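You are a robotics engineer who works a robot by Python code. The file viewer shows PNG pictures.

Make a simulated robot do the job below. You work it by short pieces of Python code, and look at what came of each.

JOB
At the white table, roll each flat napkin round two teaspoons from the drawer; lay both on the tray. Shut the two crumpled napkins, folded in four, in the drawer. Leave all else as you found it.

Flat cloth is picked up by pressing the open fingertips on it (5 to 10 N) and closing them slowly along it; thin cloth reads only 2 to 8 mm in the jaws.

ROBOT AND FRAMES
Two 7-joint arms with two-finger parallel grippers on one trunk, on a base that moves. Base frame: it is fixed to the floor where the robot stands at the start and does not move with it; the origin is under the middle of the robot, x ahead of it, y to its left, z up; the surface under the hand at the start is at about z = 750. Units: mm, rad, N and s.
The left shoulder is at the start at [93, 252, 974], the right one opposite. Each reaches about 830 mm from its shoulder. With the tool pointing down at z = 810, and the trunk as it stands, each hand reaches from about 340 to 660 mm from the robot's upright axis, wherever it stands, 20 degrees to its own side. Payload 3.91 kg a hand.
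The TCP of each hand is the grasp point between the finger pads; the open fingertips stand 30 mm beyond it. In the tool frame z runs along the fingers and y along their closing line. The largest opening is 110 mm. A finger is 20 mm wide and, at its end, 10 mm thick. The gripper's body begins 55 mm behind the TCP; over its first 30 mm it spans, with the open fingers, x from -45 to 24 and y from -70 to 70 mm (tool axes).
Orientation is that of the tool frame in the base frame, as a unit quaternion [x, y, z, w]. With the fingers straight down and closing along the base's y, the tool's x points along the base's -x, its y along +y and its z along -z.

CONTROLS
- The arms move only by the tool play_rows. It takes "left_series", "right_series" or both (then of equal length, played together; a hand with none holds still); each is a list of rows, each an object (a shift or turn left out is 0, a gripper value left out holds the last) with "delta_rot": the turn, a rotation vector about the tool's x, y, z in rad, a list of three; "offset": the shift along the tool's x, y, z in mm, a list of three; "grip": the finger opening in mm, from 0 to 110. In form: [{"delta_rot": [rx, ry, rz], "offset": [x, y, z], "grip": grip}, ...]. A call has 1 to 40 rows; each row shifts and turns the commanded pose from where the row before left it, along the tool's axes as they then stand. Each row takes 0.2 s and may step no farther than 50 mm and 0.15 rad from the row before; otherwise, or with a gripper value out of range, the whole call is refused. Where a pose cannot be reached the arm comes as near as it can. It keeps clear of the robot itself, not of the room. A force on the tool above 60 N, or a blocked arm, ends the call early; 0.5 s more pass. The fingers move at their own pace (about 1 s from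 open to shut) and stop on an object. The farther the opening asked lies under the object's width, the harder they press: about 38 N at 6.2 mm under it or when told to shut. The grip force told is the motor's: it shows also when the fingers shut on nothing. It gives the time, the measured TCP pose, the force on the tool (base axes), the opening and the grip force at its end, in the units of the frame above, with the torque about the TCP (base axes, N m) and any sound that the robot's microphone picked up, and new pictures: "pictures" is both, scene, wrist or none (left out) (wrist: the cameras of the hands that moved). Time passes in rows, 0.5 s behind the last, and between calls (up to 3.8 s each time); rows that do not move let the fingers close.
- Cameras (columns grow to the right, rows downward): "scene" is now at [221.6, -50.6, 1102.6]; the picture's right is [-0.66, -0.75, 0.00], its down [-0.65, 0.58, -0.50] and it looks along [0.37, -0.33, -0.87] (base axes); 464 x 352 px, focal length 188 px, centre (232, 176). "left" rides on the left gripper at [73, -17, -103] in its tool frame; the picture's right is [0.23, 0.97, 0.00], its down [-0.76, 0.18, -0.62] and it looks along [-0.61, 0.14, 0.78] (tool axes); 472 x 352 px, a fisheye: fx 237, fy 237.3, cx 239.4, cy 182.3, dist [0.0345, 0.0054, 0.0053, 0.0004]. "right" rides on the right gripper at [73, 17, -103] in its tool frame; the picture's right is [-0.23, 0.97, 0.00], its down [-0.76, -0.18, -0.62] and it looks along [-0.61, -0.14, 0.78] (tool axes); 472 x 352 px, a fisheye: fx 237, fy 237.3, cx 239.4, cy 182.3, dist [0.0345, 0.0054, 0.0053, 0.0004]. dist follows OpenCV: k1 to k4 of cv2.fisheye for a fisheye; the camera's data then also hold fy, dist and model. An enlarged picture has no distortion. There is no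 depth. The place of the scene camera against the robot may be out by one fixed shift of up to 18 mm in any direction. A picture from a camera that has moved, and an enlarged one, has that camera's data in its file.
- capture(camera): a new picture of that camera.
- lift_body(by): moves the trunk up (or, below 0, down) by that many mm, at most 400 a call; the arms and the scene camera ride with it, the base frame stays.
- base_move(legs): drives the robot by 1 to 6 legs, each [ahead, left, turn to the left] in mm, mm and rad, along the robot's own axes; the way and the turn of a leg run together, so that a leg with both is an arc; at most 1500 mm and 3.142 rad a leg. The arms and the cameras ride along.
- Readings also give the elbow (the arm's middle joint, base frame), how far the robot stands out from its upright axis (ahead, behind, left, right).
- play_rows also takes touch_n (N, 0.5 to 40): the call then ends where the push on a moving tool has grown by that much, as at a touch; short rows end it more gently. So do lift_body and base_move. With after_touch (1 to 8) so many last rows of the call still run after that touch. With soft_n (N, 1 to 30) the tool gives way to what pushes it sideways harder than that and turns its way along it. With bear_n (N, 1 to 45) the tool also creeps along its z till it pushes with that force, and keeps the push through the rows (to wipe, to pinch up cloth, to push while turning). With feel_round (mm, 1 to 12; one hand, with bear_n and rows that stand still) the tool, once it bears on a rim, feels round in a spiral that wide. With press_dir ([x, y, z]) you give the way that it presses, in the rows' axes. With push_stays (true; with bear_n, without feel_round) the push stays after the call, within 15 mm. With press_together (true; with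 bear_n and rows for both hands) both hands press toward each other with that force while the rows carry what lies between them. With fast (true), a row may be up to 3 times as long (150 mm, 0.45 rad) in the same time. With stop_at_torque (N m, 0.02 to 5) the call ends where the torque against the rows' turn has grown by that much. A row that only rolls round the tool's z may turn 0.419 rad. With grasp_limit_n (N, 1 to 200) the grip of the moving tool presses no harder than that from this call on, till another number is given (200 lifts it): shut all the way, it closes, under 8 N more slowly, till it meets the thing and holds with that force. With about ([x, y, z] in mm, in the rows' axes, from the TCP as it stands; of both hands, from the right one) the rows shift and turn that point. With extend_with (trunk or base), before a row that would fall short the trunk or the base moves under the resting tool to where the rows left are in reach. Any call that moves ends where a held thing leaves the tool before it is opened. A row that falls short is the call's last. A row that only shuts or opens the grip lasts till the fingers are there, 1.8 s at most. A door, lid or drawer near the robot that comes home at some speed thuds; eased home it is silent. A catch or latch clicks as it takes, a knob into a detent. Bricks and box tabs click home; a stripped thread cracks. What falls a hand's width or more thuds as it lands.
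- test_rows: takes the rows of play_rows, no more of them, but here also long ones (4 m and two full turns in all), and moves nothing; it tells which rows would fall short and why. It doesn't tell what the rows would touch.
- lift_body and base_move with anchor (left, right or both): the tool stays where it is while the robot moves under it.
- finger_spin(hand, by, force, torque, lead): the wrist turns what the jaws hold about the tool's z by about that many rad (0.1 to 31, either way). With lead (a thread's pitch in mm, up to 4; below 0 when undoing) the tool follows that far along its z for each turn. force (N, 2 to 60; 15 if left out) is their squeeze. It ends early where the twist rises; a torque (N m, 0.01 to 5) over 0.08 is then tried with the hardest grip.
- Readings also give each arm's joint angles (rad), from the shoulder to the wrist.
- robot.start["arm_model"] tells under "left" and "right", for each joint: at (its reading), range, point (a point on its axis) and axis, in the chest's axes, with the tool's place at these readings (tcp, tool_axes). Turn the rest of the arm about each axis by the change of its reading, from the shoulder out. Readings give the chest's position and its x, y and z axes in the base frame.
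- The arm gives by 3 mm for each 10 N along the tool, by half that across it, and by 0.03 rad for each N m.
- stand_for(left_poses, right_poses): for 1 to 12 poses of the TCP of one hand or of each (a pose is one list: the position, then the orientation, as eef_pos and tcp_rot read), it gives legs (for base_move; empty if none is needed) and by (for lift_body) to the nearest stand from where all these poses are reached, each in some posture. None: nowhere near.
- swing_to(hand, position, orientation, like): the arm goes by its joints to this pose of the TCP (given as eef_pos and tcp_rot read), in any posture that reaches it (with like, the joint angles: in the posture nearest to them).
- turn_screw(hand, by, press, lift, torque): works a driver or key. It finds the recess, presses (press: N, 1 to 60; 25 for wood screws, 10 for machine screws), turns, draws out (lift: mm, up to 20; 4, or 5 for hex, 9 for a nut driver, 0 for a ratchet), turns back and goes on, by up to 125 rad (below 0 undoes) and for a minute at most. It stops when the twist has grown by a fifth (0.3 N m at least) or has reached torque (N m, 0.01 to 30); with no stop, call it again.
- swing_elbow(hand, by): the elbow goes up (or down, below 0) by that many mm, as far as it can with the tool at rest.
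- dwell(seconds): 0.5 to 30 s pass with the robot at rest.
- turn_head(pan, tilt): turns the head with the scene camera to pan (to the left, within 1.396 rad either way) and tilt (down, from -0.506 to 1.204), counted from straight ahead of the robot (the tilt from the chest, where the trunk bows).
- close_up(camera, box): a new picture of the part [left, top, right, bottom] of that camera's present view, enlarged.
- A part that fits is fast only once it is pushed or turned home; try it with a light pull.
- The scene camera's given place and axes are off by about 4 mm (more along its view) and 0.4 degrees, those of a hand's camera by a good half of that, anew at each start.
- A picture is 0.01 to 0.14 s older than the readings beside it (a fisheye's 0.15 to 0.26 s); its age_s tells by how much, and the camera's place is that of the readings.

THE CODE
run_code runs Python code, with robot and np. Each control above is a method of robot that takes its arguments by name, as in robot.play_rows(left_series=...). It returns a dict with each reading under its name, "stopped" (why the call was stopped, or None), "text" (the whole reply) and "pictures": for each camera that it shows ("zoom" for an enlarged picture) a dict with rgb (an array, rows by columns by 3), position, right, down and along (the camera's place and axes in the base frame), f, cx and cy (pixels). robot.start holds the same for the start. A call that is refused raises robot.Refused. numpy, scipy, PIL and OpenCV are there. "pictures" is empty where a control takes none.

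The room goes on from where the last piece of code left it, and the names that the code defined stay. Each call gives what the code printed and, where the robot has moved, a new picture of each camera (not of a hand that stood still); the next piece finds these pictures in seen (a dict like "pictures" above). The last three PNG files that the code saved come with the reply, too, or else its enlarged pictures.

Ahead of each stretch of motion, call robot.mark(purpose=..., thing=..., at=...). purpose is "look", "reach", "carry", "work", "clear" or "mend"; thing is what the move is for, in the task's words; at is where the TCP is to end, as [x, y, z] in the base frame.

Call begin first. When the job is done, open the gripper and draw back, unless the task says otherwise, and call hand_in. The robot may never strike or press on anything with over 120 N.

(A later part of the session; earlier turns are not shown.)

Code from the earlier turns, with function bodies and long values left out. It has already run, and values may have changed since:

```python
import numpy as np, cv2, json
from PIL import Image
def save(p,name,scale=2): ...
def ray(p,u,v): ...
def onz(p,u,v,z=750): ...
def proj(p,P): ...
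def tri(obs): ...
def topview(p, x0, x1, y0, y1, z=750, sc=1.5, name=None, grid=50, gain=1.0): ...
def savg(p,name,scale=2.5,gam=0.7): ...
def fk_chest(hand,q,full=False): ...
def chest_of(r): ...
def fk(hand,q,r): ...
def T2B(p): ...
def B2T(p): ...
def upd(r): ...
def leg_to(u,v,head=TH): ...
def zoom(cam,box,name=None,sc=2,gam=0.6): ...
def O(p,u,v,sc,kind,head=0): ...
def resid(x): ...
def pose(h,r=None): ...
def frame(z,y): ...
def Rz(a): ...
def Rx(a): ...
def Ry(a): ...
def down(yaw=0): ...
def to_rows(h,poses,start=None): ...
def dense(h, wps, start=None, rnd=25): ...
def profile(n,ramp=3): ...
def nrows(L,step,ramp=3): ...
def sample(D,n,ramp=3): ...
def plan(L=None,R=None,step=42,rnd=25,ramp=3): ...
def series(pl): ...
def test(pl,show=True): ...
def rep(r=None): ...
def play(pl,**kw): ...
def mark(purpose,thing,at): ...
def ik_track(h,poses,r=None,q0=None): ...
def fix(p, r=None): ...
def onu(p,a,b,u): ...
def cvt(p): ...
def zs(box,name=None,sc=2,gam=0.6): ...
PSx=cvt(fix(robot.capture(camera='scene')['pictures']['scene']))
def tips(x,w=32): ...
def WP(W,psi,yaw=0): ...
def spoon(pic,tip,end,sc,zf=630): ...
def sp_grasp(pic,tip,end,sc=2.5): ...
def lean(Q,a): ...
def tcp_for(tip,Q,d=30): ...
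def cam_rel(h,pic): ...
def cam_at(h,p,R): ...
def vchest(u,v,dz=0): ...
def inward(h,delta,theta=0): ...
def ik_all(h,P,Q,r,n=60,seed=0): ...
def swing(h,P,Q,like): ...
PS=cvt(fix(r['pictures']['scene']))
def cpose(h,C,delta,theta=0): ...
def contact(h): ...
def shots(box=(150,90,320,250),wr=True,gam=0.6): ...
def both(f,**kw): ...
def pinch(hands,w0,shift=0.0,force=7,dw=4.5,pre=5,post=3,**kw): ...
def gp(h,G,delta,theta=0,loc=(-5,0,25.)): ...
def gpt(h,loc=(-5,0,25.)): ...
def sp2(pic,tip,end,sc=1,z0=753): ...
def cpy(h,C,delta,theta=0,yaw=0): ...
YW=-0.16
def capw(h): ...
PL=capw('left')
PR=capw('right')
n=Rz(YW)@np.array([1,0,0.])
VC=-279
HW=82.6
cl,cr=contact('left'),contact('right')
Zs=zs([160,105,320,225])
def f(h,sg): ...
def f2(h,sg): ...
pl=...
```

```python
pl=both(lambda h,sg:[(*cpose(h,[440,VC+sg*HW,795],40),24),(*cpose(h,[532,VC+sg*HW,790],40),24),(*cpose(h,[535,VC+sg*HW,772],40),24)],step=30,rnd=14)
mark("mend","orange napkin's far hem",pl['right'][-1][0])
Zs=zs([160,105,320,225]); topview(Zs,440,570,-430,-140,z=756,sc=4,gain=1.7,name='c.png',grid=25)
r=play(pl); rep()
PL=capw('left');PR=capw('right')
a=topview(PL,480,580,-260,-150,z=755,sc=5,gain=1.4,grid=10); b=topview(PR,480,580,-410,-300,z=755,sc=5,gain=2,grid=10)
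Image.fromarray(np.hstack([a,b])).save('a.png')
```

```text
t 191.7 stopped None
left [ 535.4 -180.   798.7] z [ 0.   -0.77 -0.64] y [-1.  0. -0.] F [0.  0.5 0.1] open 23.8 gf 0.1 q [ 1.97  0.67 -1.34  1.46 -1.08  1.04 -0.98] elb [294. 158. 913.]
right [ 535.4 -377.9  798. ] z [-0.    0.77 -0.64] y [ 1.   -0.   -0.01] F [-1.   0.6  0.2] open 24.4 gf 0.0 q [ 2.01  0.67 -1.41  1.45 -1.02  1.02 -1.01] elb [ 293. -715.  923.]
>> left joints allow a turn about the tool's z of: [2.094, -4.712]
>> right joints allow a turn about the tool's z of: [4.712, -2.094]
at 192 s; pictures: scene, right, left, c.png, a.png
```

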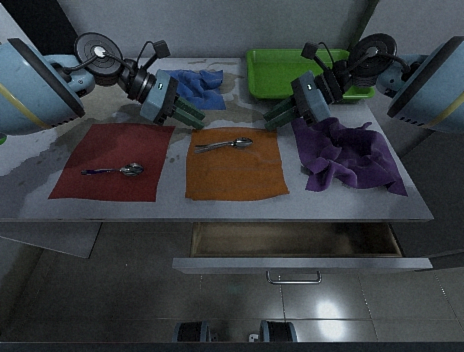

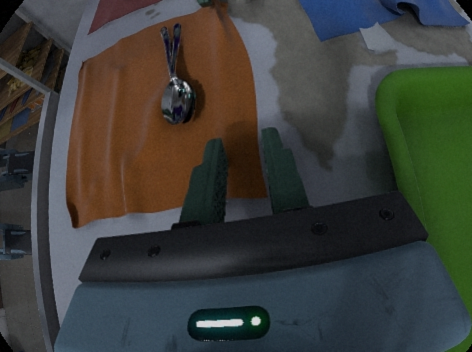

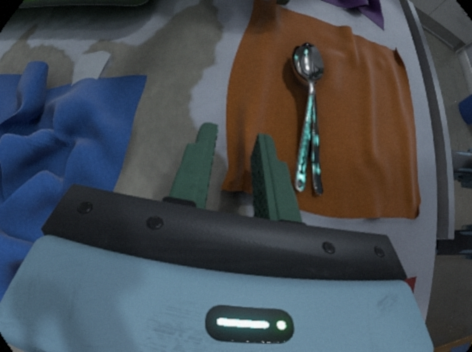

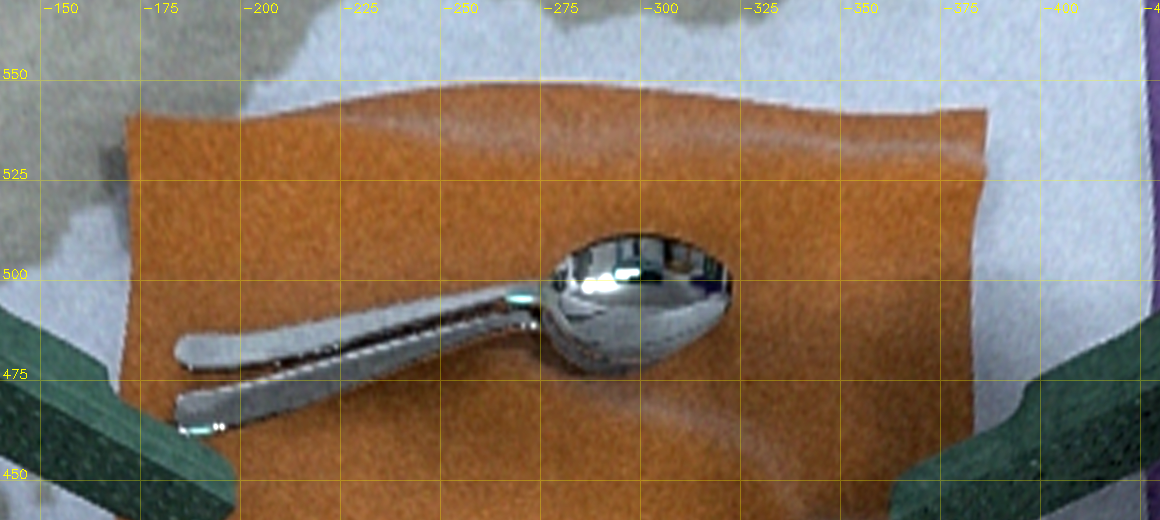

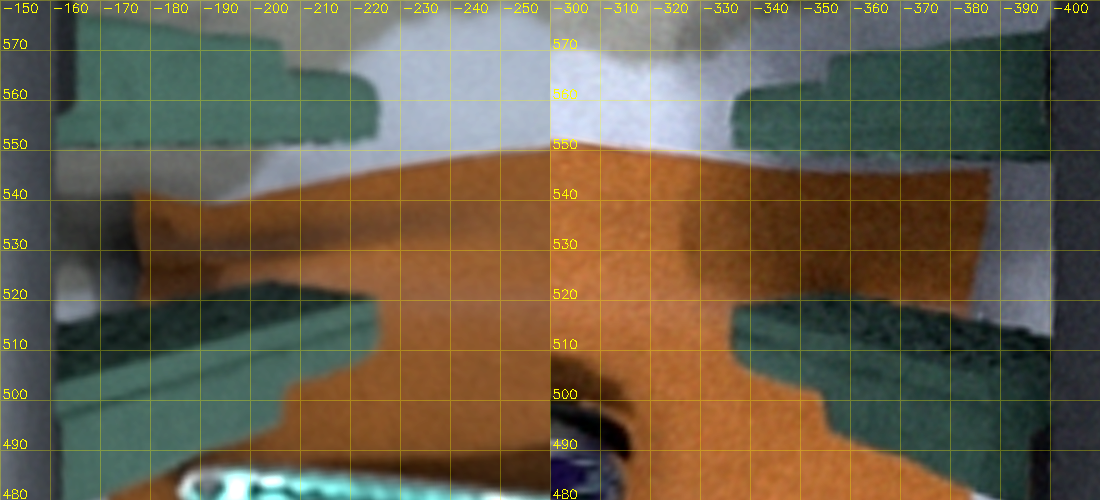

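```python
mark("mend","orange napkin's far hem",cpose('right',[528,VC-HW,754],40)[0])
r=play(both(lambda h,sg:[(*cpose(h,[536 if h=='left' else 537,VC+sg*HW,758],40),24)],step=8))
r=pinch(['left','right'],24,shift=-9,force=5,pre=4,dw=6,post=2); rep(); print(contact('left'),contact('right'))
ok=r['left_opening']>0.8 and r['right_opening']>0.8
zs([165,115,305,215],'c.png',2)
if ok:
    pl=both(lambda h,sg:[(*cpose(h,[522,VC+sg*HW,771],40,-5),0),(*cpose(h,[505,VC+sg*HW,783],40,-15),0),(*cpose(h,[478,VC+sg*HW,780],40,-25),0),(*cpose(h,[458,VC+sg*HW,770],40,-28),0)],step=16,rnd=10)
    mark("work","orange napkin over the teaspoons",pl['right'][-1][0])
    r=play(pl); rep(); shots((165,115,305,215))
```

```text
t 195.0 stopped None
left [ 526.6 -180.6  781.9] z [ 0.   -0.77 -0.64] y [-1. -0.  0.] F [0.5 0.9 5.1] open 1.8 gf 13.5 q [ 1.93  0.68 -1.34  1.49 -1.1   1.01 -0.99] elb [288. 162. 903.]
right [ 528.  -378.4  781.1] z [-0.    0.77 -0.64] y [1.   0.01 0.  ] F [-1.2  1.3  5.9] open 1.6 gf 37.9 q [ 1.97  0.69 -1.41  1.48 -1.03  0.99 -1.04] elb [ 288. -718.  913.]
>> left joints allow a turn about the tool's z of: [2.094, -4.887]
>> right joints allow a turn about the tool's z of: [4.887, -2.094]
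[ 526.55601449 -197.30416453  755.05291995] [ 527.98079711 -361.61031386  754.29910608]
t 198.4 stopped None
left [ 445.8 -179.   790.5] z [ 0.3  -0.77 -0.57] y [-0.88  0.   -0.47] F [ 0.1 -0.8  0. ] open 1.8 gf 14.0 q [ 1.9   0.96 -1.43  2.08 -1.67  0.59 -0.75] elb [228. 230. 911.]
right [ 444.9 -377.4  790.7] z [ 0.3   0.76 -0.57] y [ 0.88 -0.    0.47] F [-0.8  0.8 -0.2] open 1.8 gf 15.6 q [ 1.98  0.96 -1.53  2.09 -1.66  0.55 -0.73] elb [ 229. -785.  926.]
>> left joints allow a turn about the tool's z of: [2.269, -3.665]
>> right joints allow a turn about the tool's z of: [3.665, -2.269]
at 199 s; pictures: scene, right, left, c.png, a.png, b.png
```

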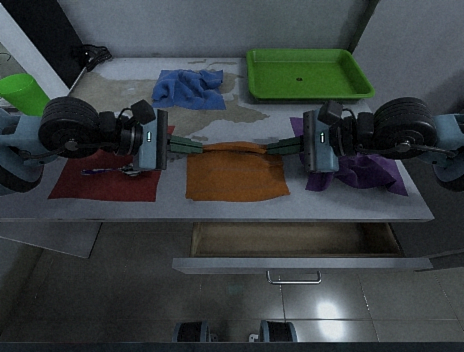

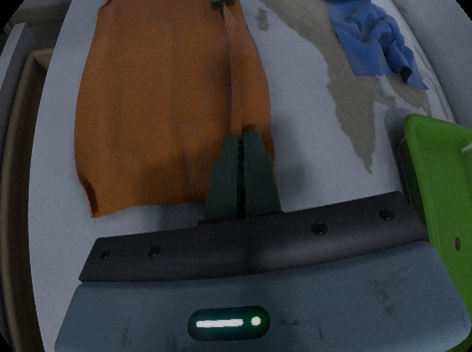

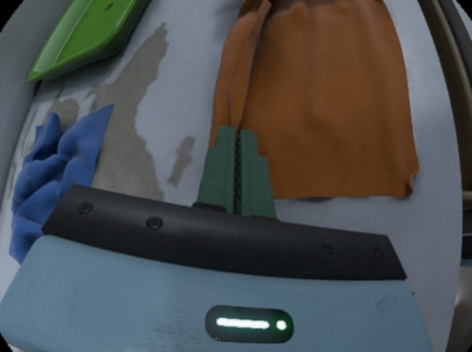

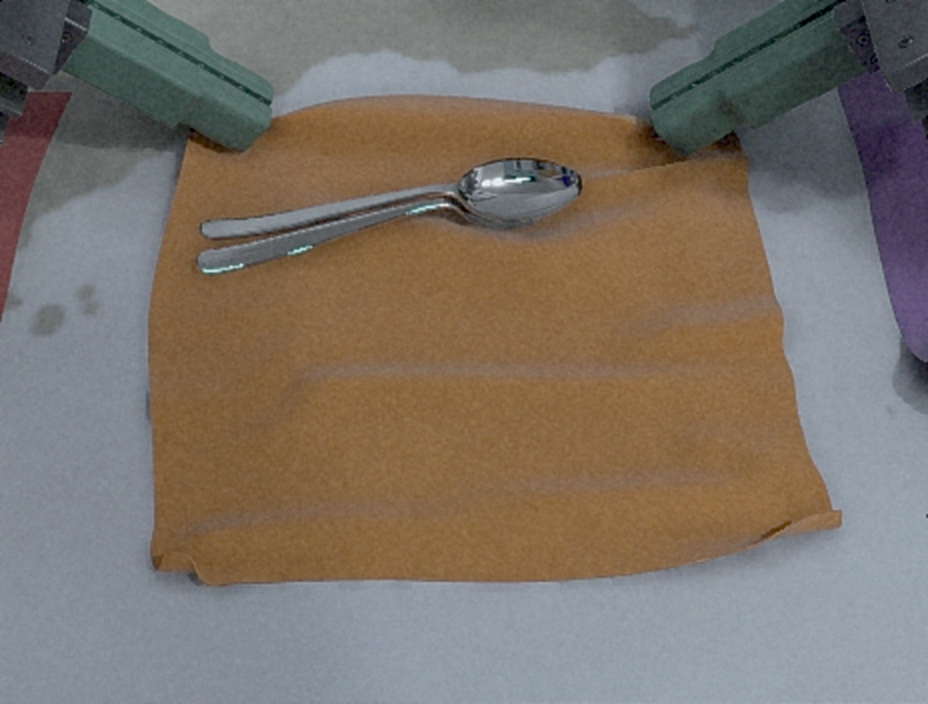

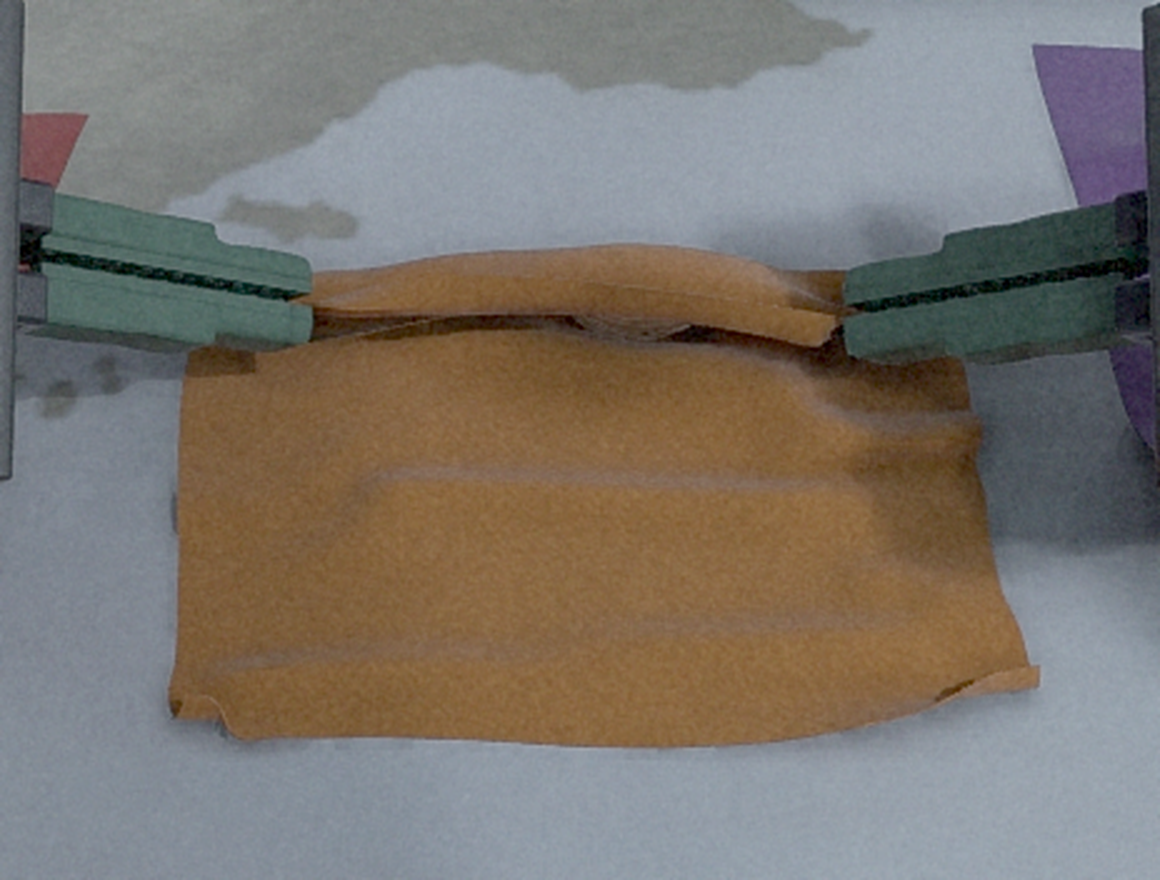

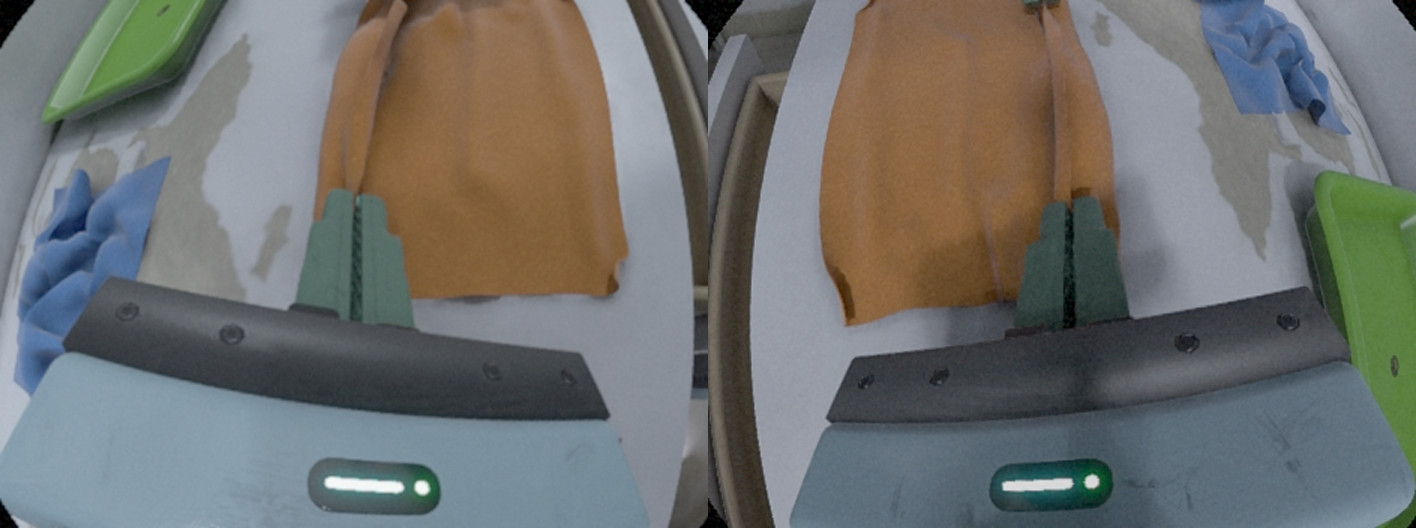

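```python
r=play(both(lambda h,sg:[(*cpose(h,[451,VC+sg*HW,766],40,-22),0)],step=8))
pl=both(lambda h,sg:[(*cpose(h,[446,VC+sg*HW,764],40,-14),14),(*cpose(h,[436,VC+sg*HW,761],40,-6),14),(*cpose(h,[416,VC+sg*HW,760],40,-2),14),(*cpose(h,[405,VC+sg*HW,778],40,0),26),(*cpose(h,[372,VC+sg*HW,785],40,0),26)],step=14,rnd=8)
for h in pl: pl[h]=[(*pose(h),14)]+pl[h]
mark("work","orange napkin's hem",pl['right'][-1][0])
if 'every row' in test(pl)['text']:
    r=play(pl); rep()
    shots((165,115,305,215))
    Zs=zs([160,115,320,225]); topview(Zs,310,520,-430,-140,z=756,sc=4,gain=1.7,name='c.png',grid=25)
```

```text
every row is in reach
t 206.0 stopped None
left [ 371.4 -179.8  811.6] z [-0.   -0.77 -0.64] y [-1.  0.  0.] F [ 0.3  0.4 -0.1] open 25.8 gf 0.0 q [ 1.96  0.99 -1.4   2.16 -1.28  0.82 -0.58] elb [223. 237. 926.]
right [ 372.6 -378.7  811.1] z [ 0.01  0.77 -0.64] y [ 1.   -0.01  0.  ] F [-0.9  0.6 -0.3] open 25.8 gf 0.1 q [ 2.03  1.   -1.5   2.17 -1.25  0.77 -0.6 ] elb [ 221. -795.  940.]
>> left joints allow a turn about the tool's z of: [2.443, -4.538]
>> right joints allow a turn about the tool's z of: [4.538, -2.443]
at 206 s; pictures: scene, right, left, a.png, b.png, c.png
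```

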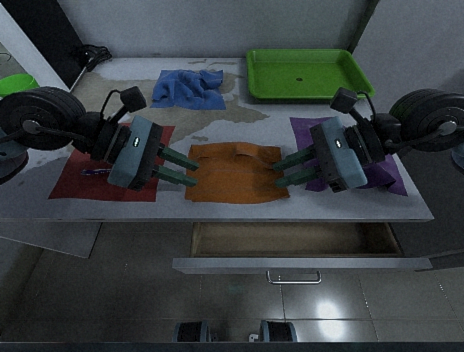

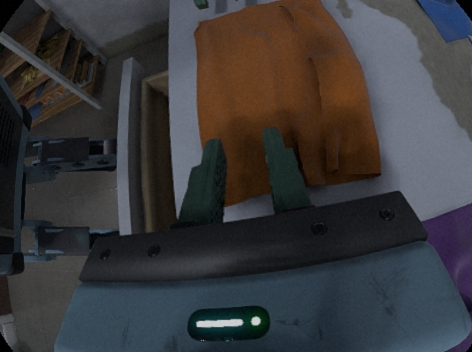

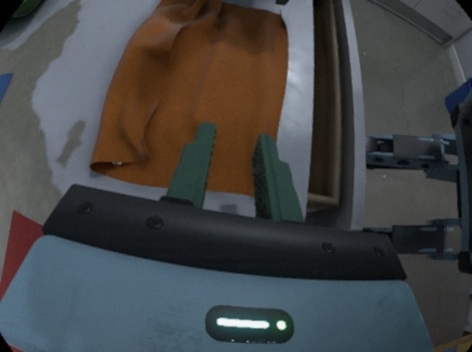

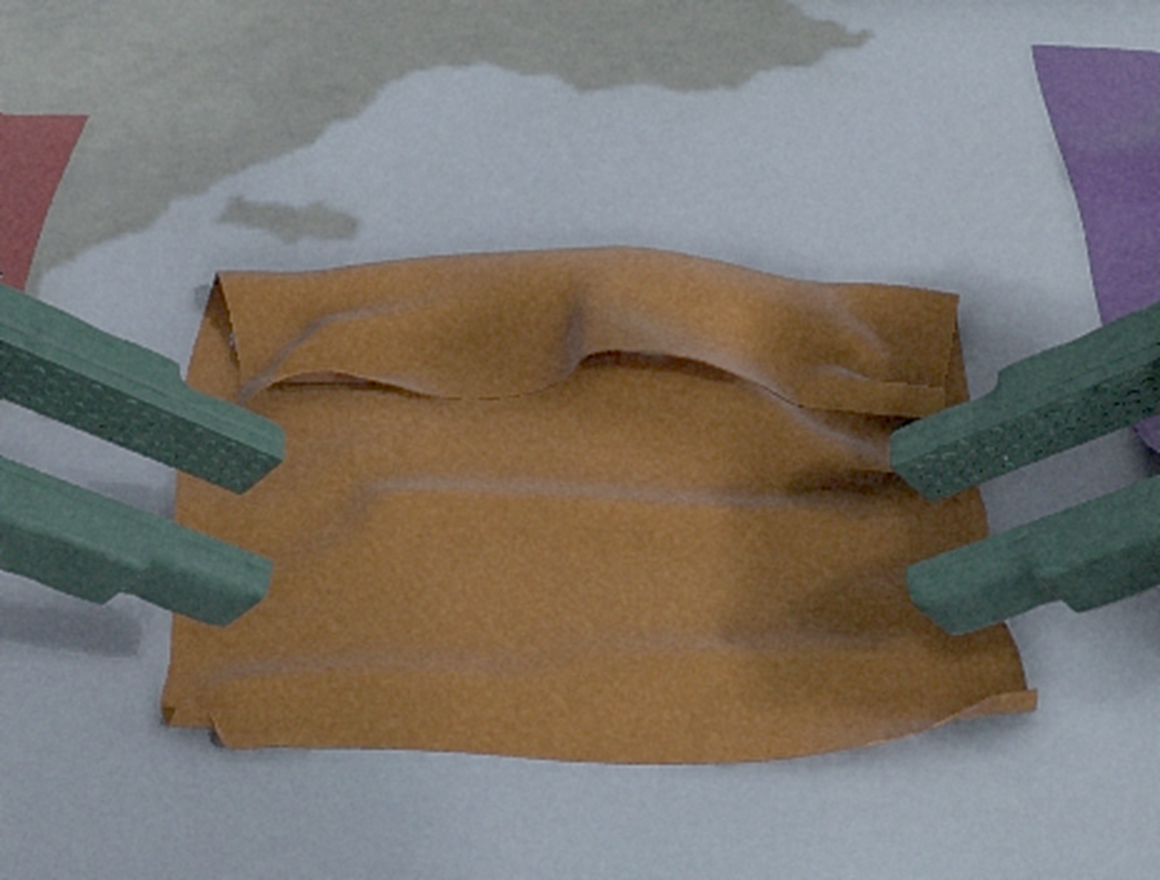

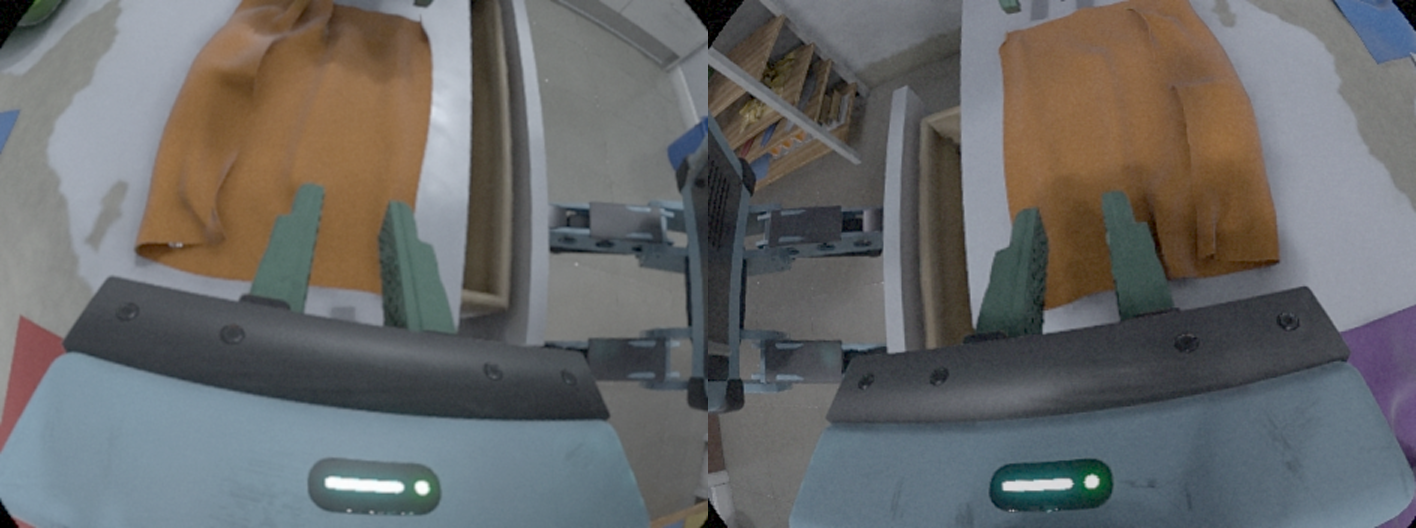

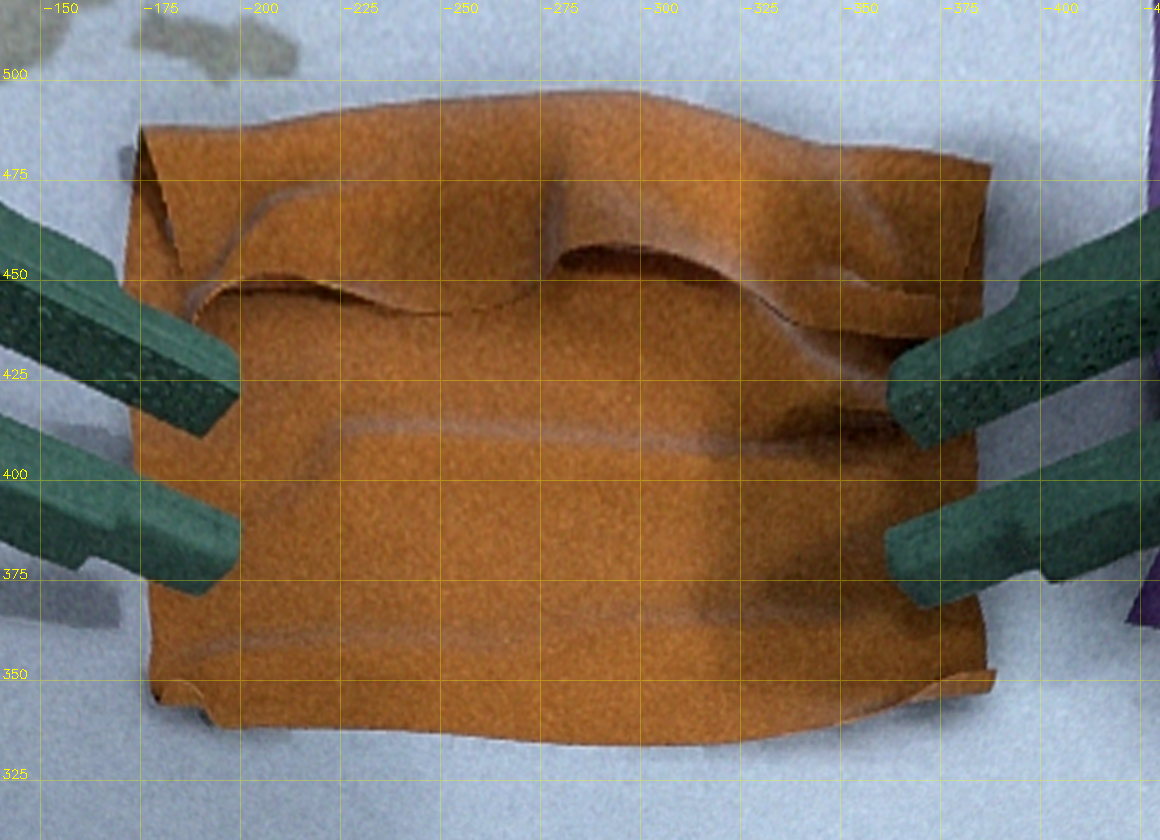

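```python
mark("reach","orange napkin's near hem",cpose('right',[353,VC-HW,758],40)[0])
r=play(both(lambda h,sg:[(*cpose(h,[351 if h=='left' else 355,VC+sg*HW,772],40),24),(*cpose(h,[350 if h=='left' else 354,VC+sg*HW,758],40),24)],step=14,rnd=8))
mark("work","orange napkin's near hem",cpose('right',[362,VC-HW,754],40)[0])
r=pinch(['left','right'],24,shift=9,force=5,pre=4,dw=6,post=2); rep(); print(contact('left'),contact('right'))
ok=r['left_opening']>0.8 and r['right_opening']>0.8
zs([165,125,305,225],'c.png',2)
if ok:
    pl=both(lambda h,sg:[(*cpose(h,[372,VC+sg*HW,783],40,3),0),(*cpose(h,[402,VC+sg*HW,814],40,10),0),(*cpose(h,[444,VC+sg*HW,826],40,18),0),(*cpose(h,[478,VC+sg*HW,810],40,25),0),(*cpose(h,[497,VC+sg*HW,786],40,28),0),(*cpose(h,[501,VC+sg*HW,767],40,28),0)],step=20,rnd=12)
    mark("work","orange napkin round the teaspoons",pl['right'][-1][0])
    if 'every row' in test(pl)['text']:
        r=play(pl); rep(); shots((165,115,305,215))
```

```text
t 209.6 stopped None
left [ 358.5 -179.7  781.1] z [ 0.   -0.76 -0.64] y [-1. -0. -0.] F [ 0.  -0.1  4.3] open 1.6 gf 38.3 q [ 1.89  1.   -1.44  2.2  -1.38  0.77 -0.56] elb [215. 239. 914.]
right [ 362.4 -377.7  780.3] z [-0.01  0.77 -0.64] y [1.   0.01 0.  ] F [-2.   0.8  4.3] open 1.6 gf 24.7 q [ 1.96  1.   -1.52  2.17 -1.3   0.74 -0.63] elb [ 217. -794.  925.]
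>> left joints allow a turn about the tool's z of: [2.443, -4.712]
>> right joints allow a turn about the tool's z of: [4.712, -2.443]
[ 358.62359396 -196.18718113  754.11267544] [ 362.321541   -360.98391411  753.44178895]
every row is in reach
t 213.1 stopped None
left [ 514.3 -180.4  787.9] z [-0.3  -0.77 -0.57] y [-0.88 -0.    0.47] F [0.3 1.4 0. ] open 1.6 gf 15.9 q [ 1.95  0.56 -1.34  1.24 -0.86  1.35 -0.8 ] elb [310. 127. 902.]
right [ 513.7 -378.3  788. ] z [-0.3   0.76 -0.57] y [ 0.88 -0.   -0.47] F [-1.   0.8  0. ] open 1.6 gf 15.8 q [ 2.    0.57 -1.43  1.23 -0.8   1.33 -0.83] elb [ 310. -684.  914.]
>> left joints allow a turn about the tool's z of: [2.269, -4.363]
>> right joints allow a turn about the tool's z of: [4.363, -2.269]
at 213 s; pictures: scene, right, left, c.png, a.png, b.png
```

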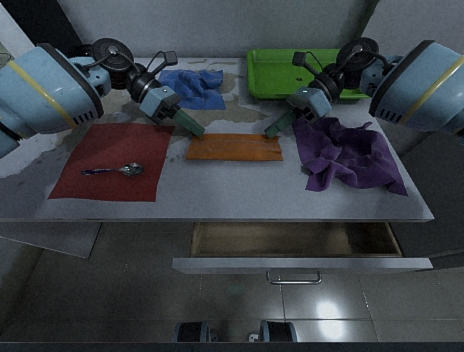

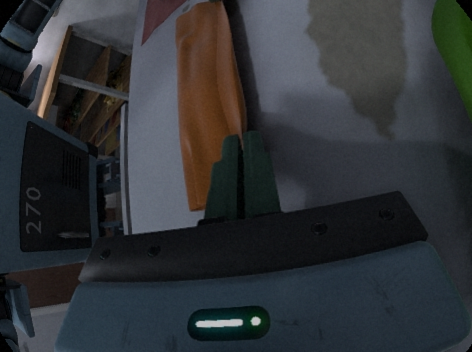

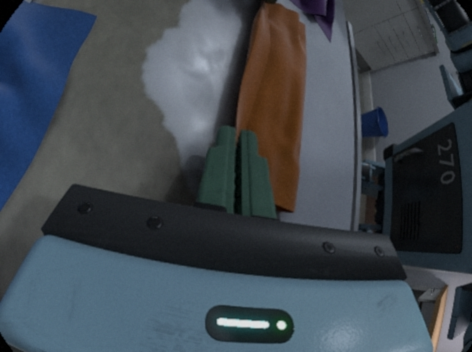

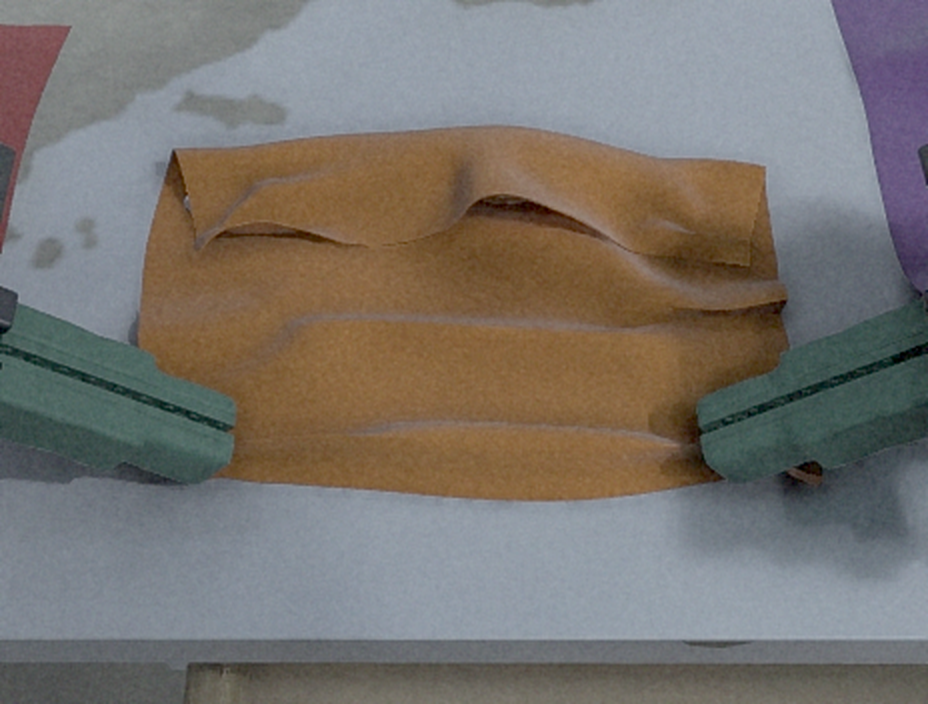

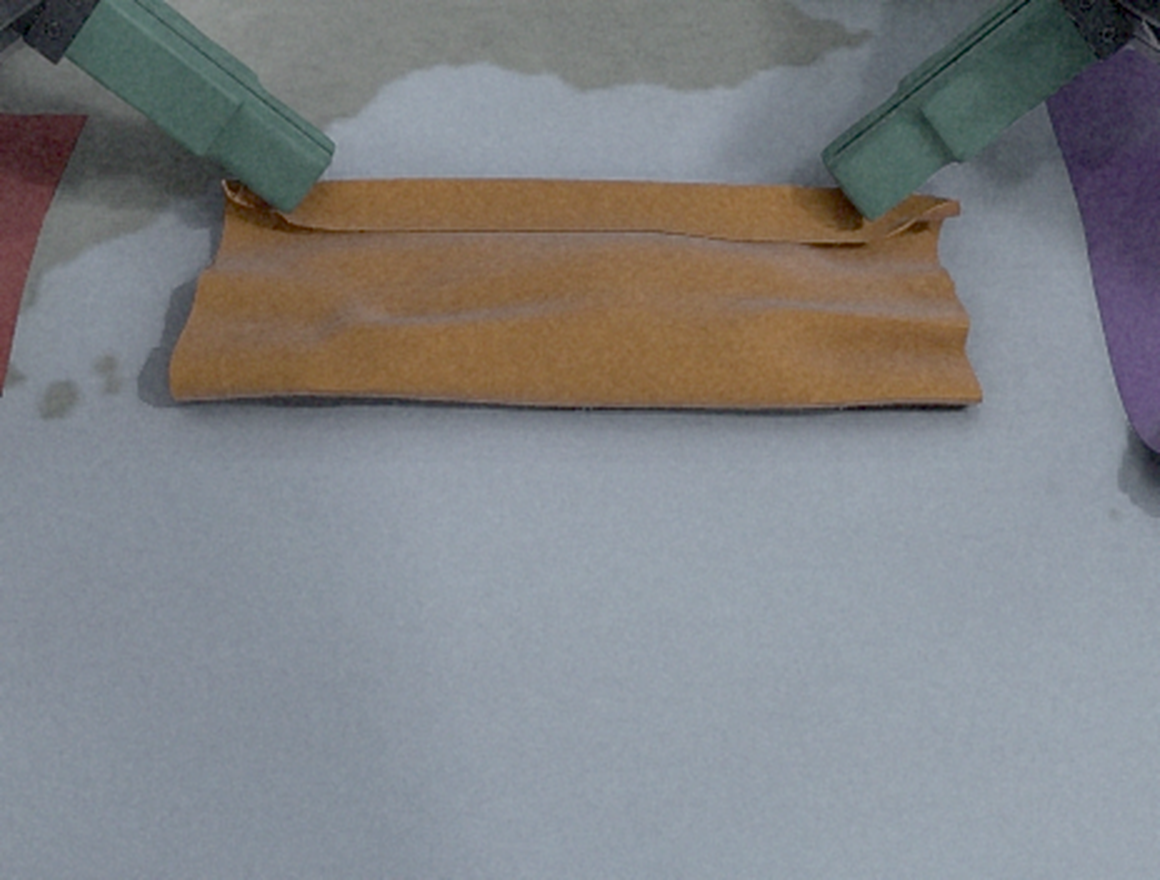

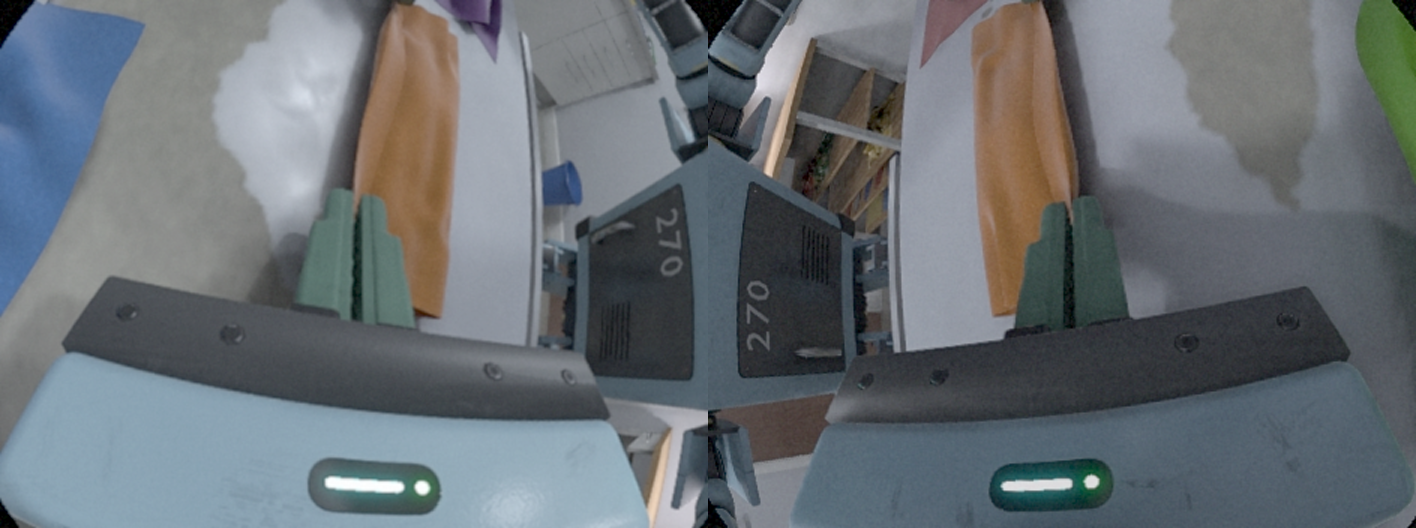

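```python
Zs=zs([165,115,305,215]); a=topview(Zs,410,550,-410,-150,z=756,sc=3.6,gain=1.7,grid=25)
mark("work","orange napkin round the teaspoons",cpose('right',[518,VC-HW,765],40,22)[0])
r=play(both(lambda h,sg:[(*cpose(h,[518,VC+sg*HW,764],40,20),0)],step=7)); rep()
shots((165,115,305,215))
Zs=zs([165,115,305,215]); b=topview(Zs,410,550,-410,-150,z=756,sc=3.6,gain=1.7,grid=25)
Image.fromarray(np.vstack([a,b])).save('c.png')
```

```text
t 215.2 stopped None
left [ 527.3 -180.4  789.3] z [-0.22 -0.77 -0.6 ] y [-0.94  0.01  0.34] F [0.2 1.  0. ] open 1.6 gf 15.6 q [ 1.95  0.57 -1.33  1.25 -0.92  1.29 -0.88] elb [309. 130. 905.]
right [ 527.  -378.1  789.2] z [-0.22  0.77 -0.6 ] y [ 0.94 -0.   -0.35] F [-1.   0.7 -0.1] open 1.6 gf 15.3 q [ 2.    0.58 -1.41  1.26 -0.86  1.26 -0.9 ] elb [ 307. -689.  915.]
>> left joints allow a turn about the tool's z of: [2.269, -4.538]
>> right joints allow a turn about the tool's z of: [4.538, -2.094]
at 215 s; pictures: scene, right, left, a.png, b.png, c.png
```

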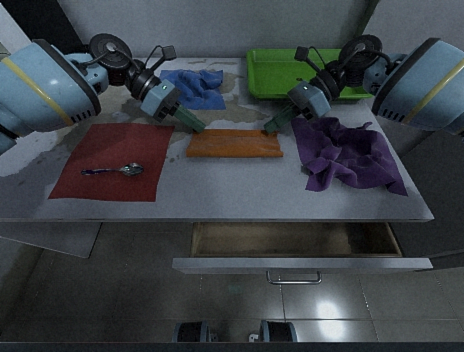

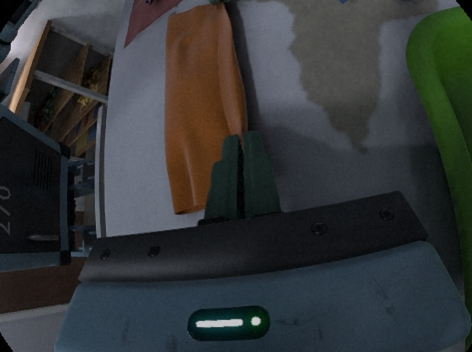

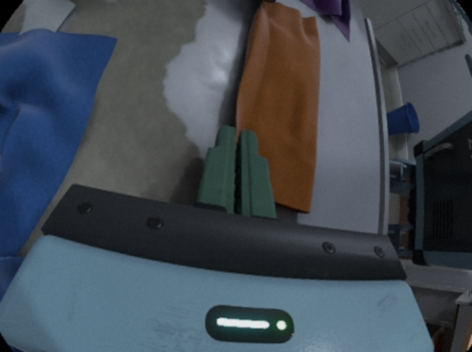

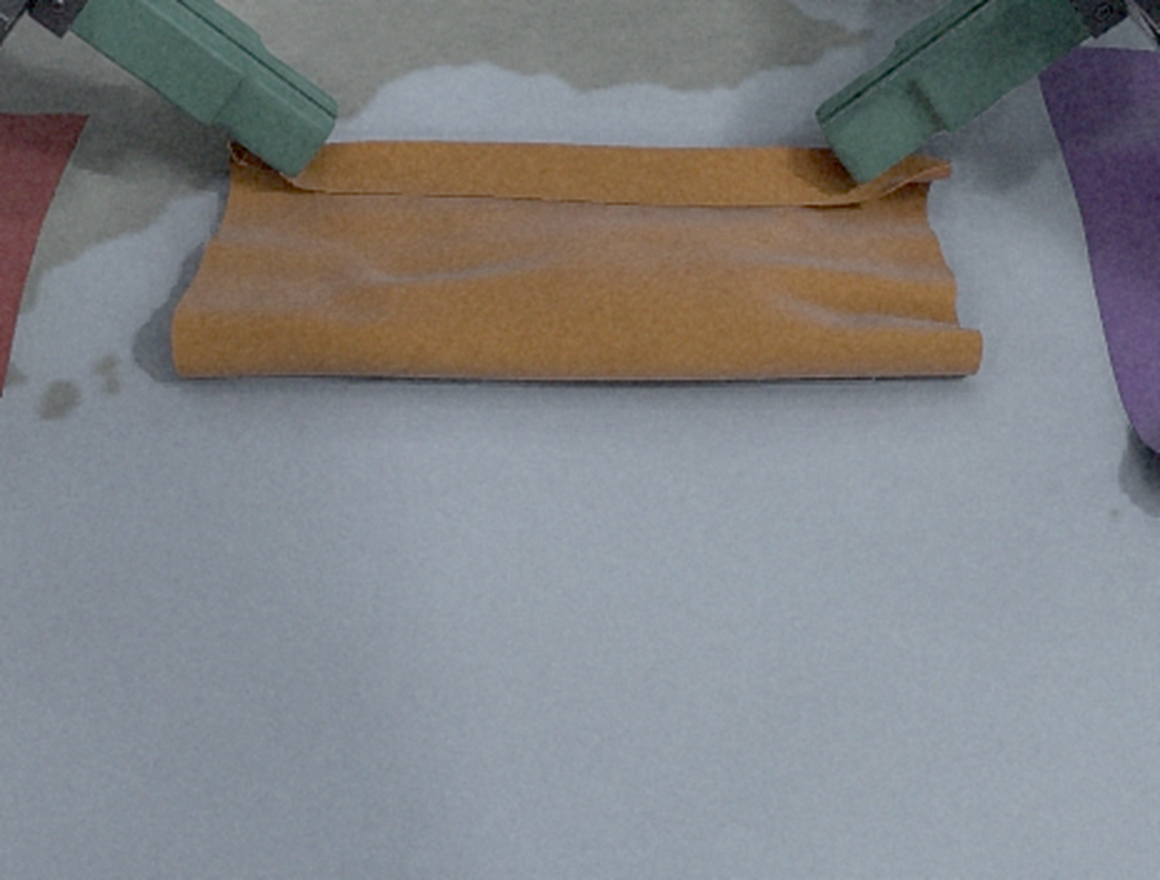

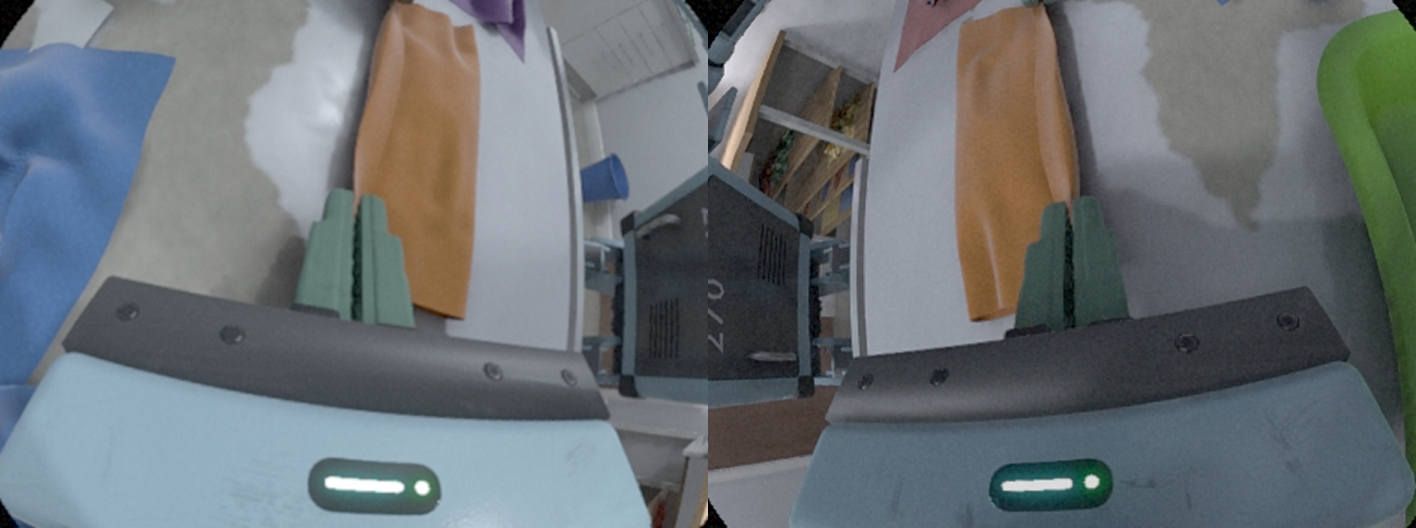

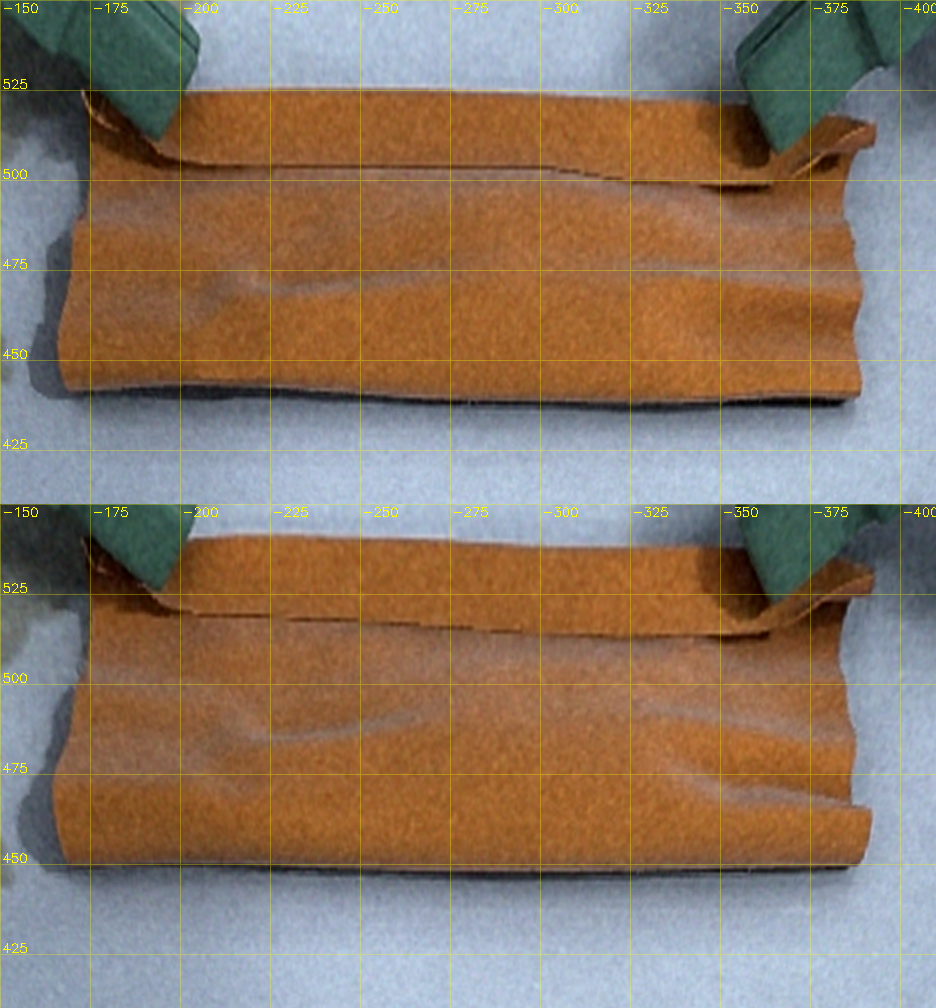

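```python
pl=both(lambda h,sg:[(*cpose(h,[521,VC+sg*HW,763],40,14),14),(*cpose(h,[530,VC+sg*HW,760],40,6),14),(*cpose(h,[548,VC+sg*HW,759],40,2),14),(*cpose(h,[552,VC+sg*(HW+8),785],42,0),26)],step=14,rnd=8)
for h in pl: pl[h]=[(*pose(h),14)]+pl[h]
mark("work","orange napkin's hem",pl['right'][-1][0])
if 'every row' in test(pl)['text']:
    r=play(pl); rep()
    shots((165,105,305,205))
    Zs=zs([165,115,305,215]); topview(Zs,410,570,-410,-150,z=756,sc=3.6,gain=1.7,grid=25,name='c.png')
for nm,a,b in [('FL',(625,126),(525,220)),('FR',(862,126),(675,207)),('NR',(932,238),(724,246)),('NL',(632,246),(556,275))]:
    X,res=tri([(PS,a[0]/2.5,a[1]/2.5),(PSx,b[0]/2.5,b[1]/2.5)]); print(nm,X.round(0),np.round(res,1))
for a in [(634,157),(848,157),(748,198)]: print('floor',onz(PS,a[0]/2.5,a[1]/2.5,756).round(0))
print('wall',onz(PS,450/2.5,145/2.5,753).round(0))
```

```text
every row is in reach
t 219.0 stopped None
left [ 551.6 -172.7  812.7] z [ 0.01 -0.74 -0.67] y [-1. -0. -0.] F [0.2 0.5 0.2] open 25.6 gf 0.0 q [ 2.    0.64 -1.33  1.39 -1.1   1.11 -0.98] elb [302. 149. 922.]
right [ 552.5 -385.4  812.5] z [-0.01  0.74 -0.67] y [ 1.    0.01 -0.  ] F [-1.   0.6 -0.3] open 25.6 gf 0.0 q [ 2.04  0.64 -1.38  1.36 -1.04  1.11 -1.02] elb [ 301. -704.  930.]
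>> left joints allow a turn about the tool's z of: [2.094, -4.712]
>> right joints allow a turn about the tool's z of: [4.712, -2.094]
FL [ 868. -334.  794.] [0.3 0.3]
FR [ 920. -684.  771.] [5.8 5.8]
NR [ 613. -634.  801.] [0.8 0.8]
NL [ 618. -330.  787.] [2.6 2.6]
floor [ 865. -349.  756.]
floor [ 864. -647.  756.]
floor [ 763. -488.  756.]
wall [905. -87. 753.]
at 219 s; pictures: scene, right, left, a.png, b.png, c.png
```

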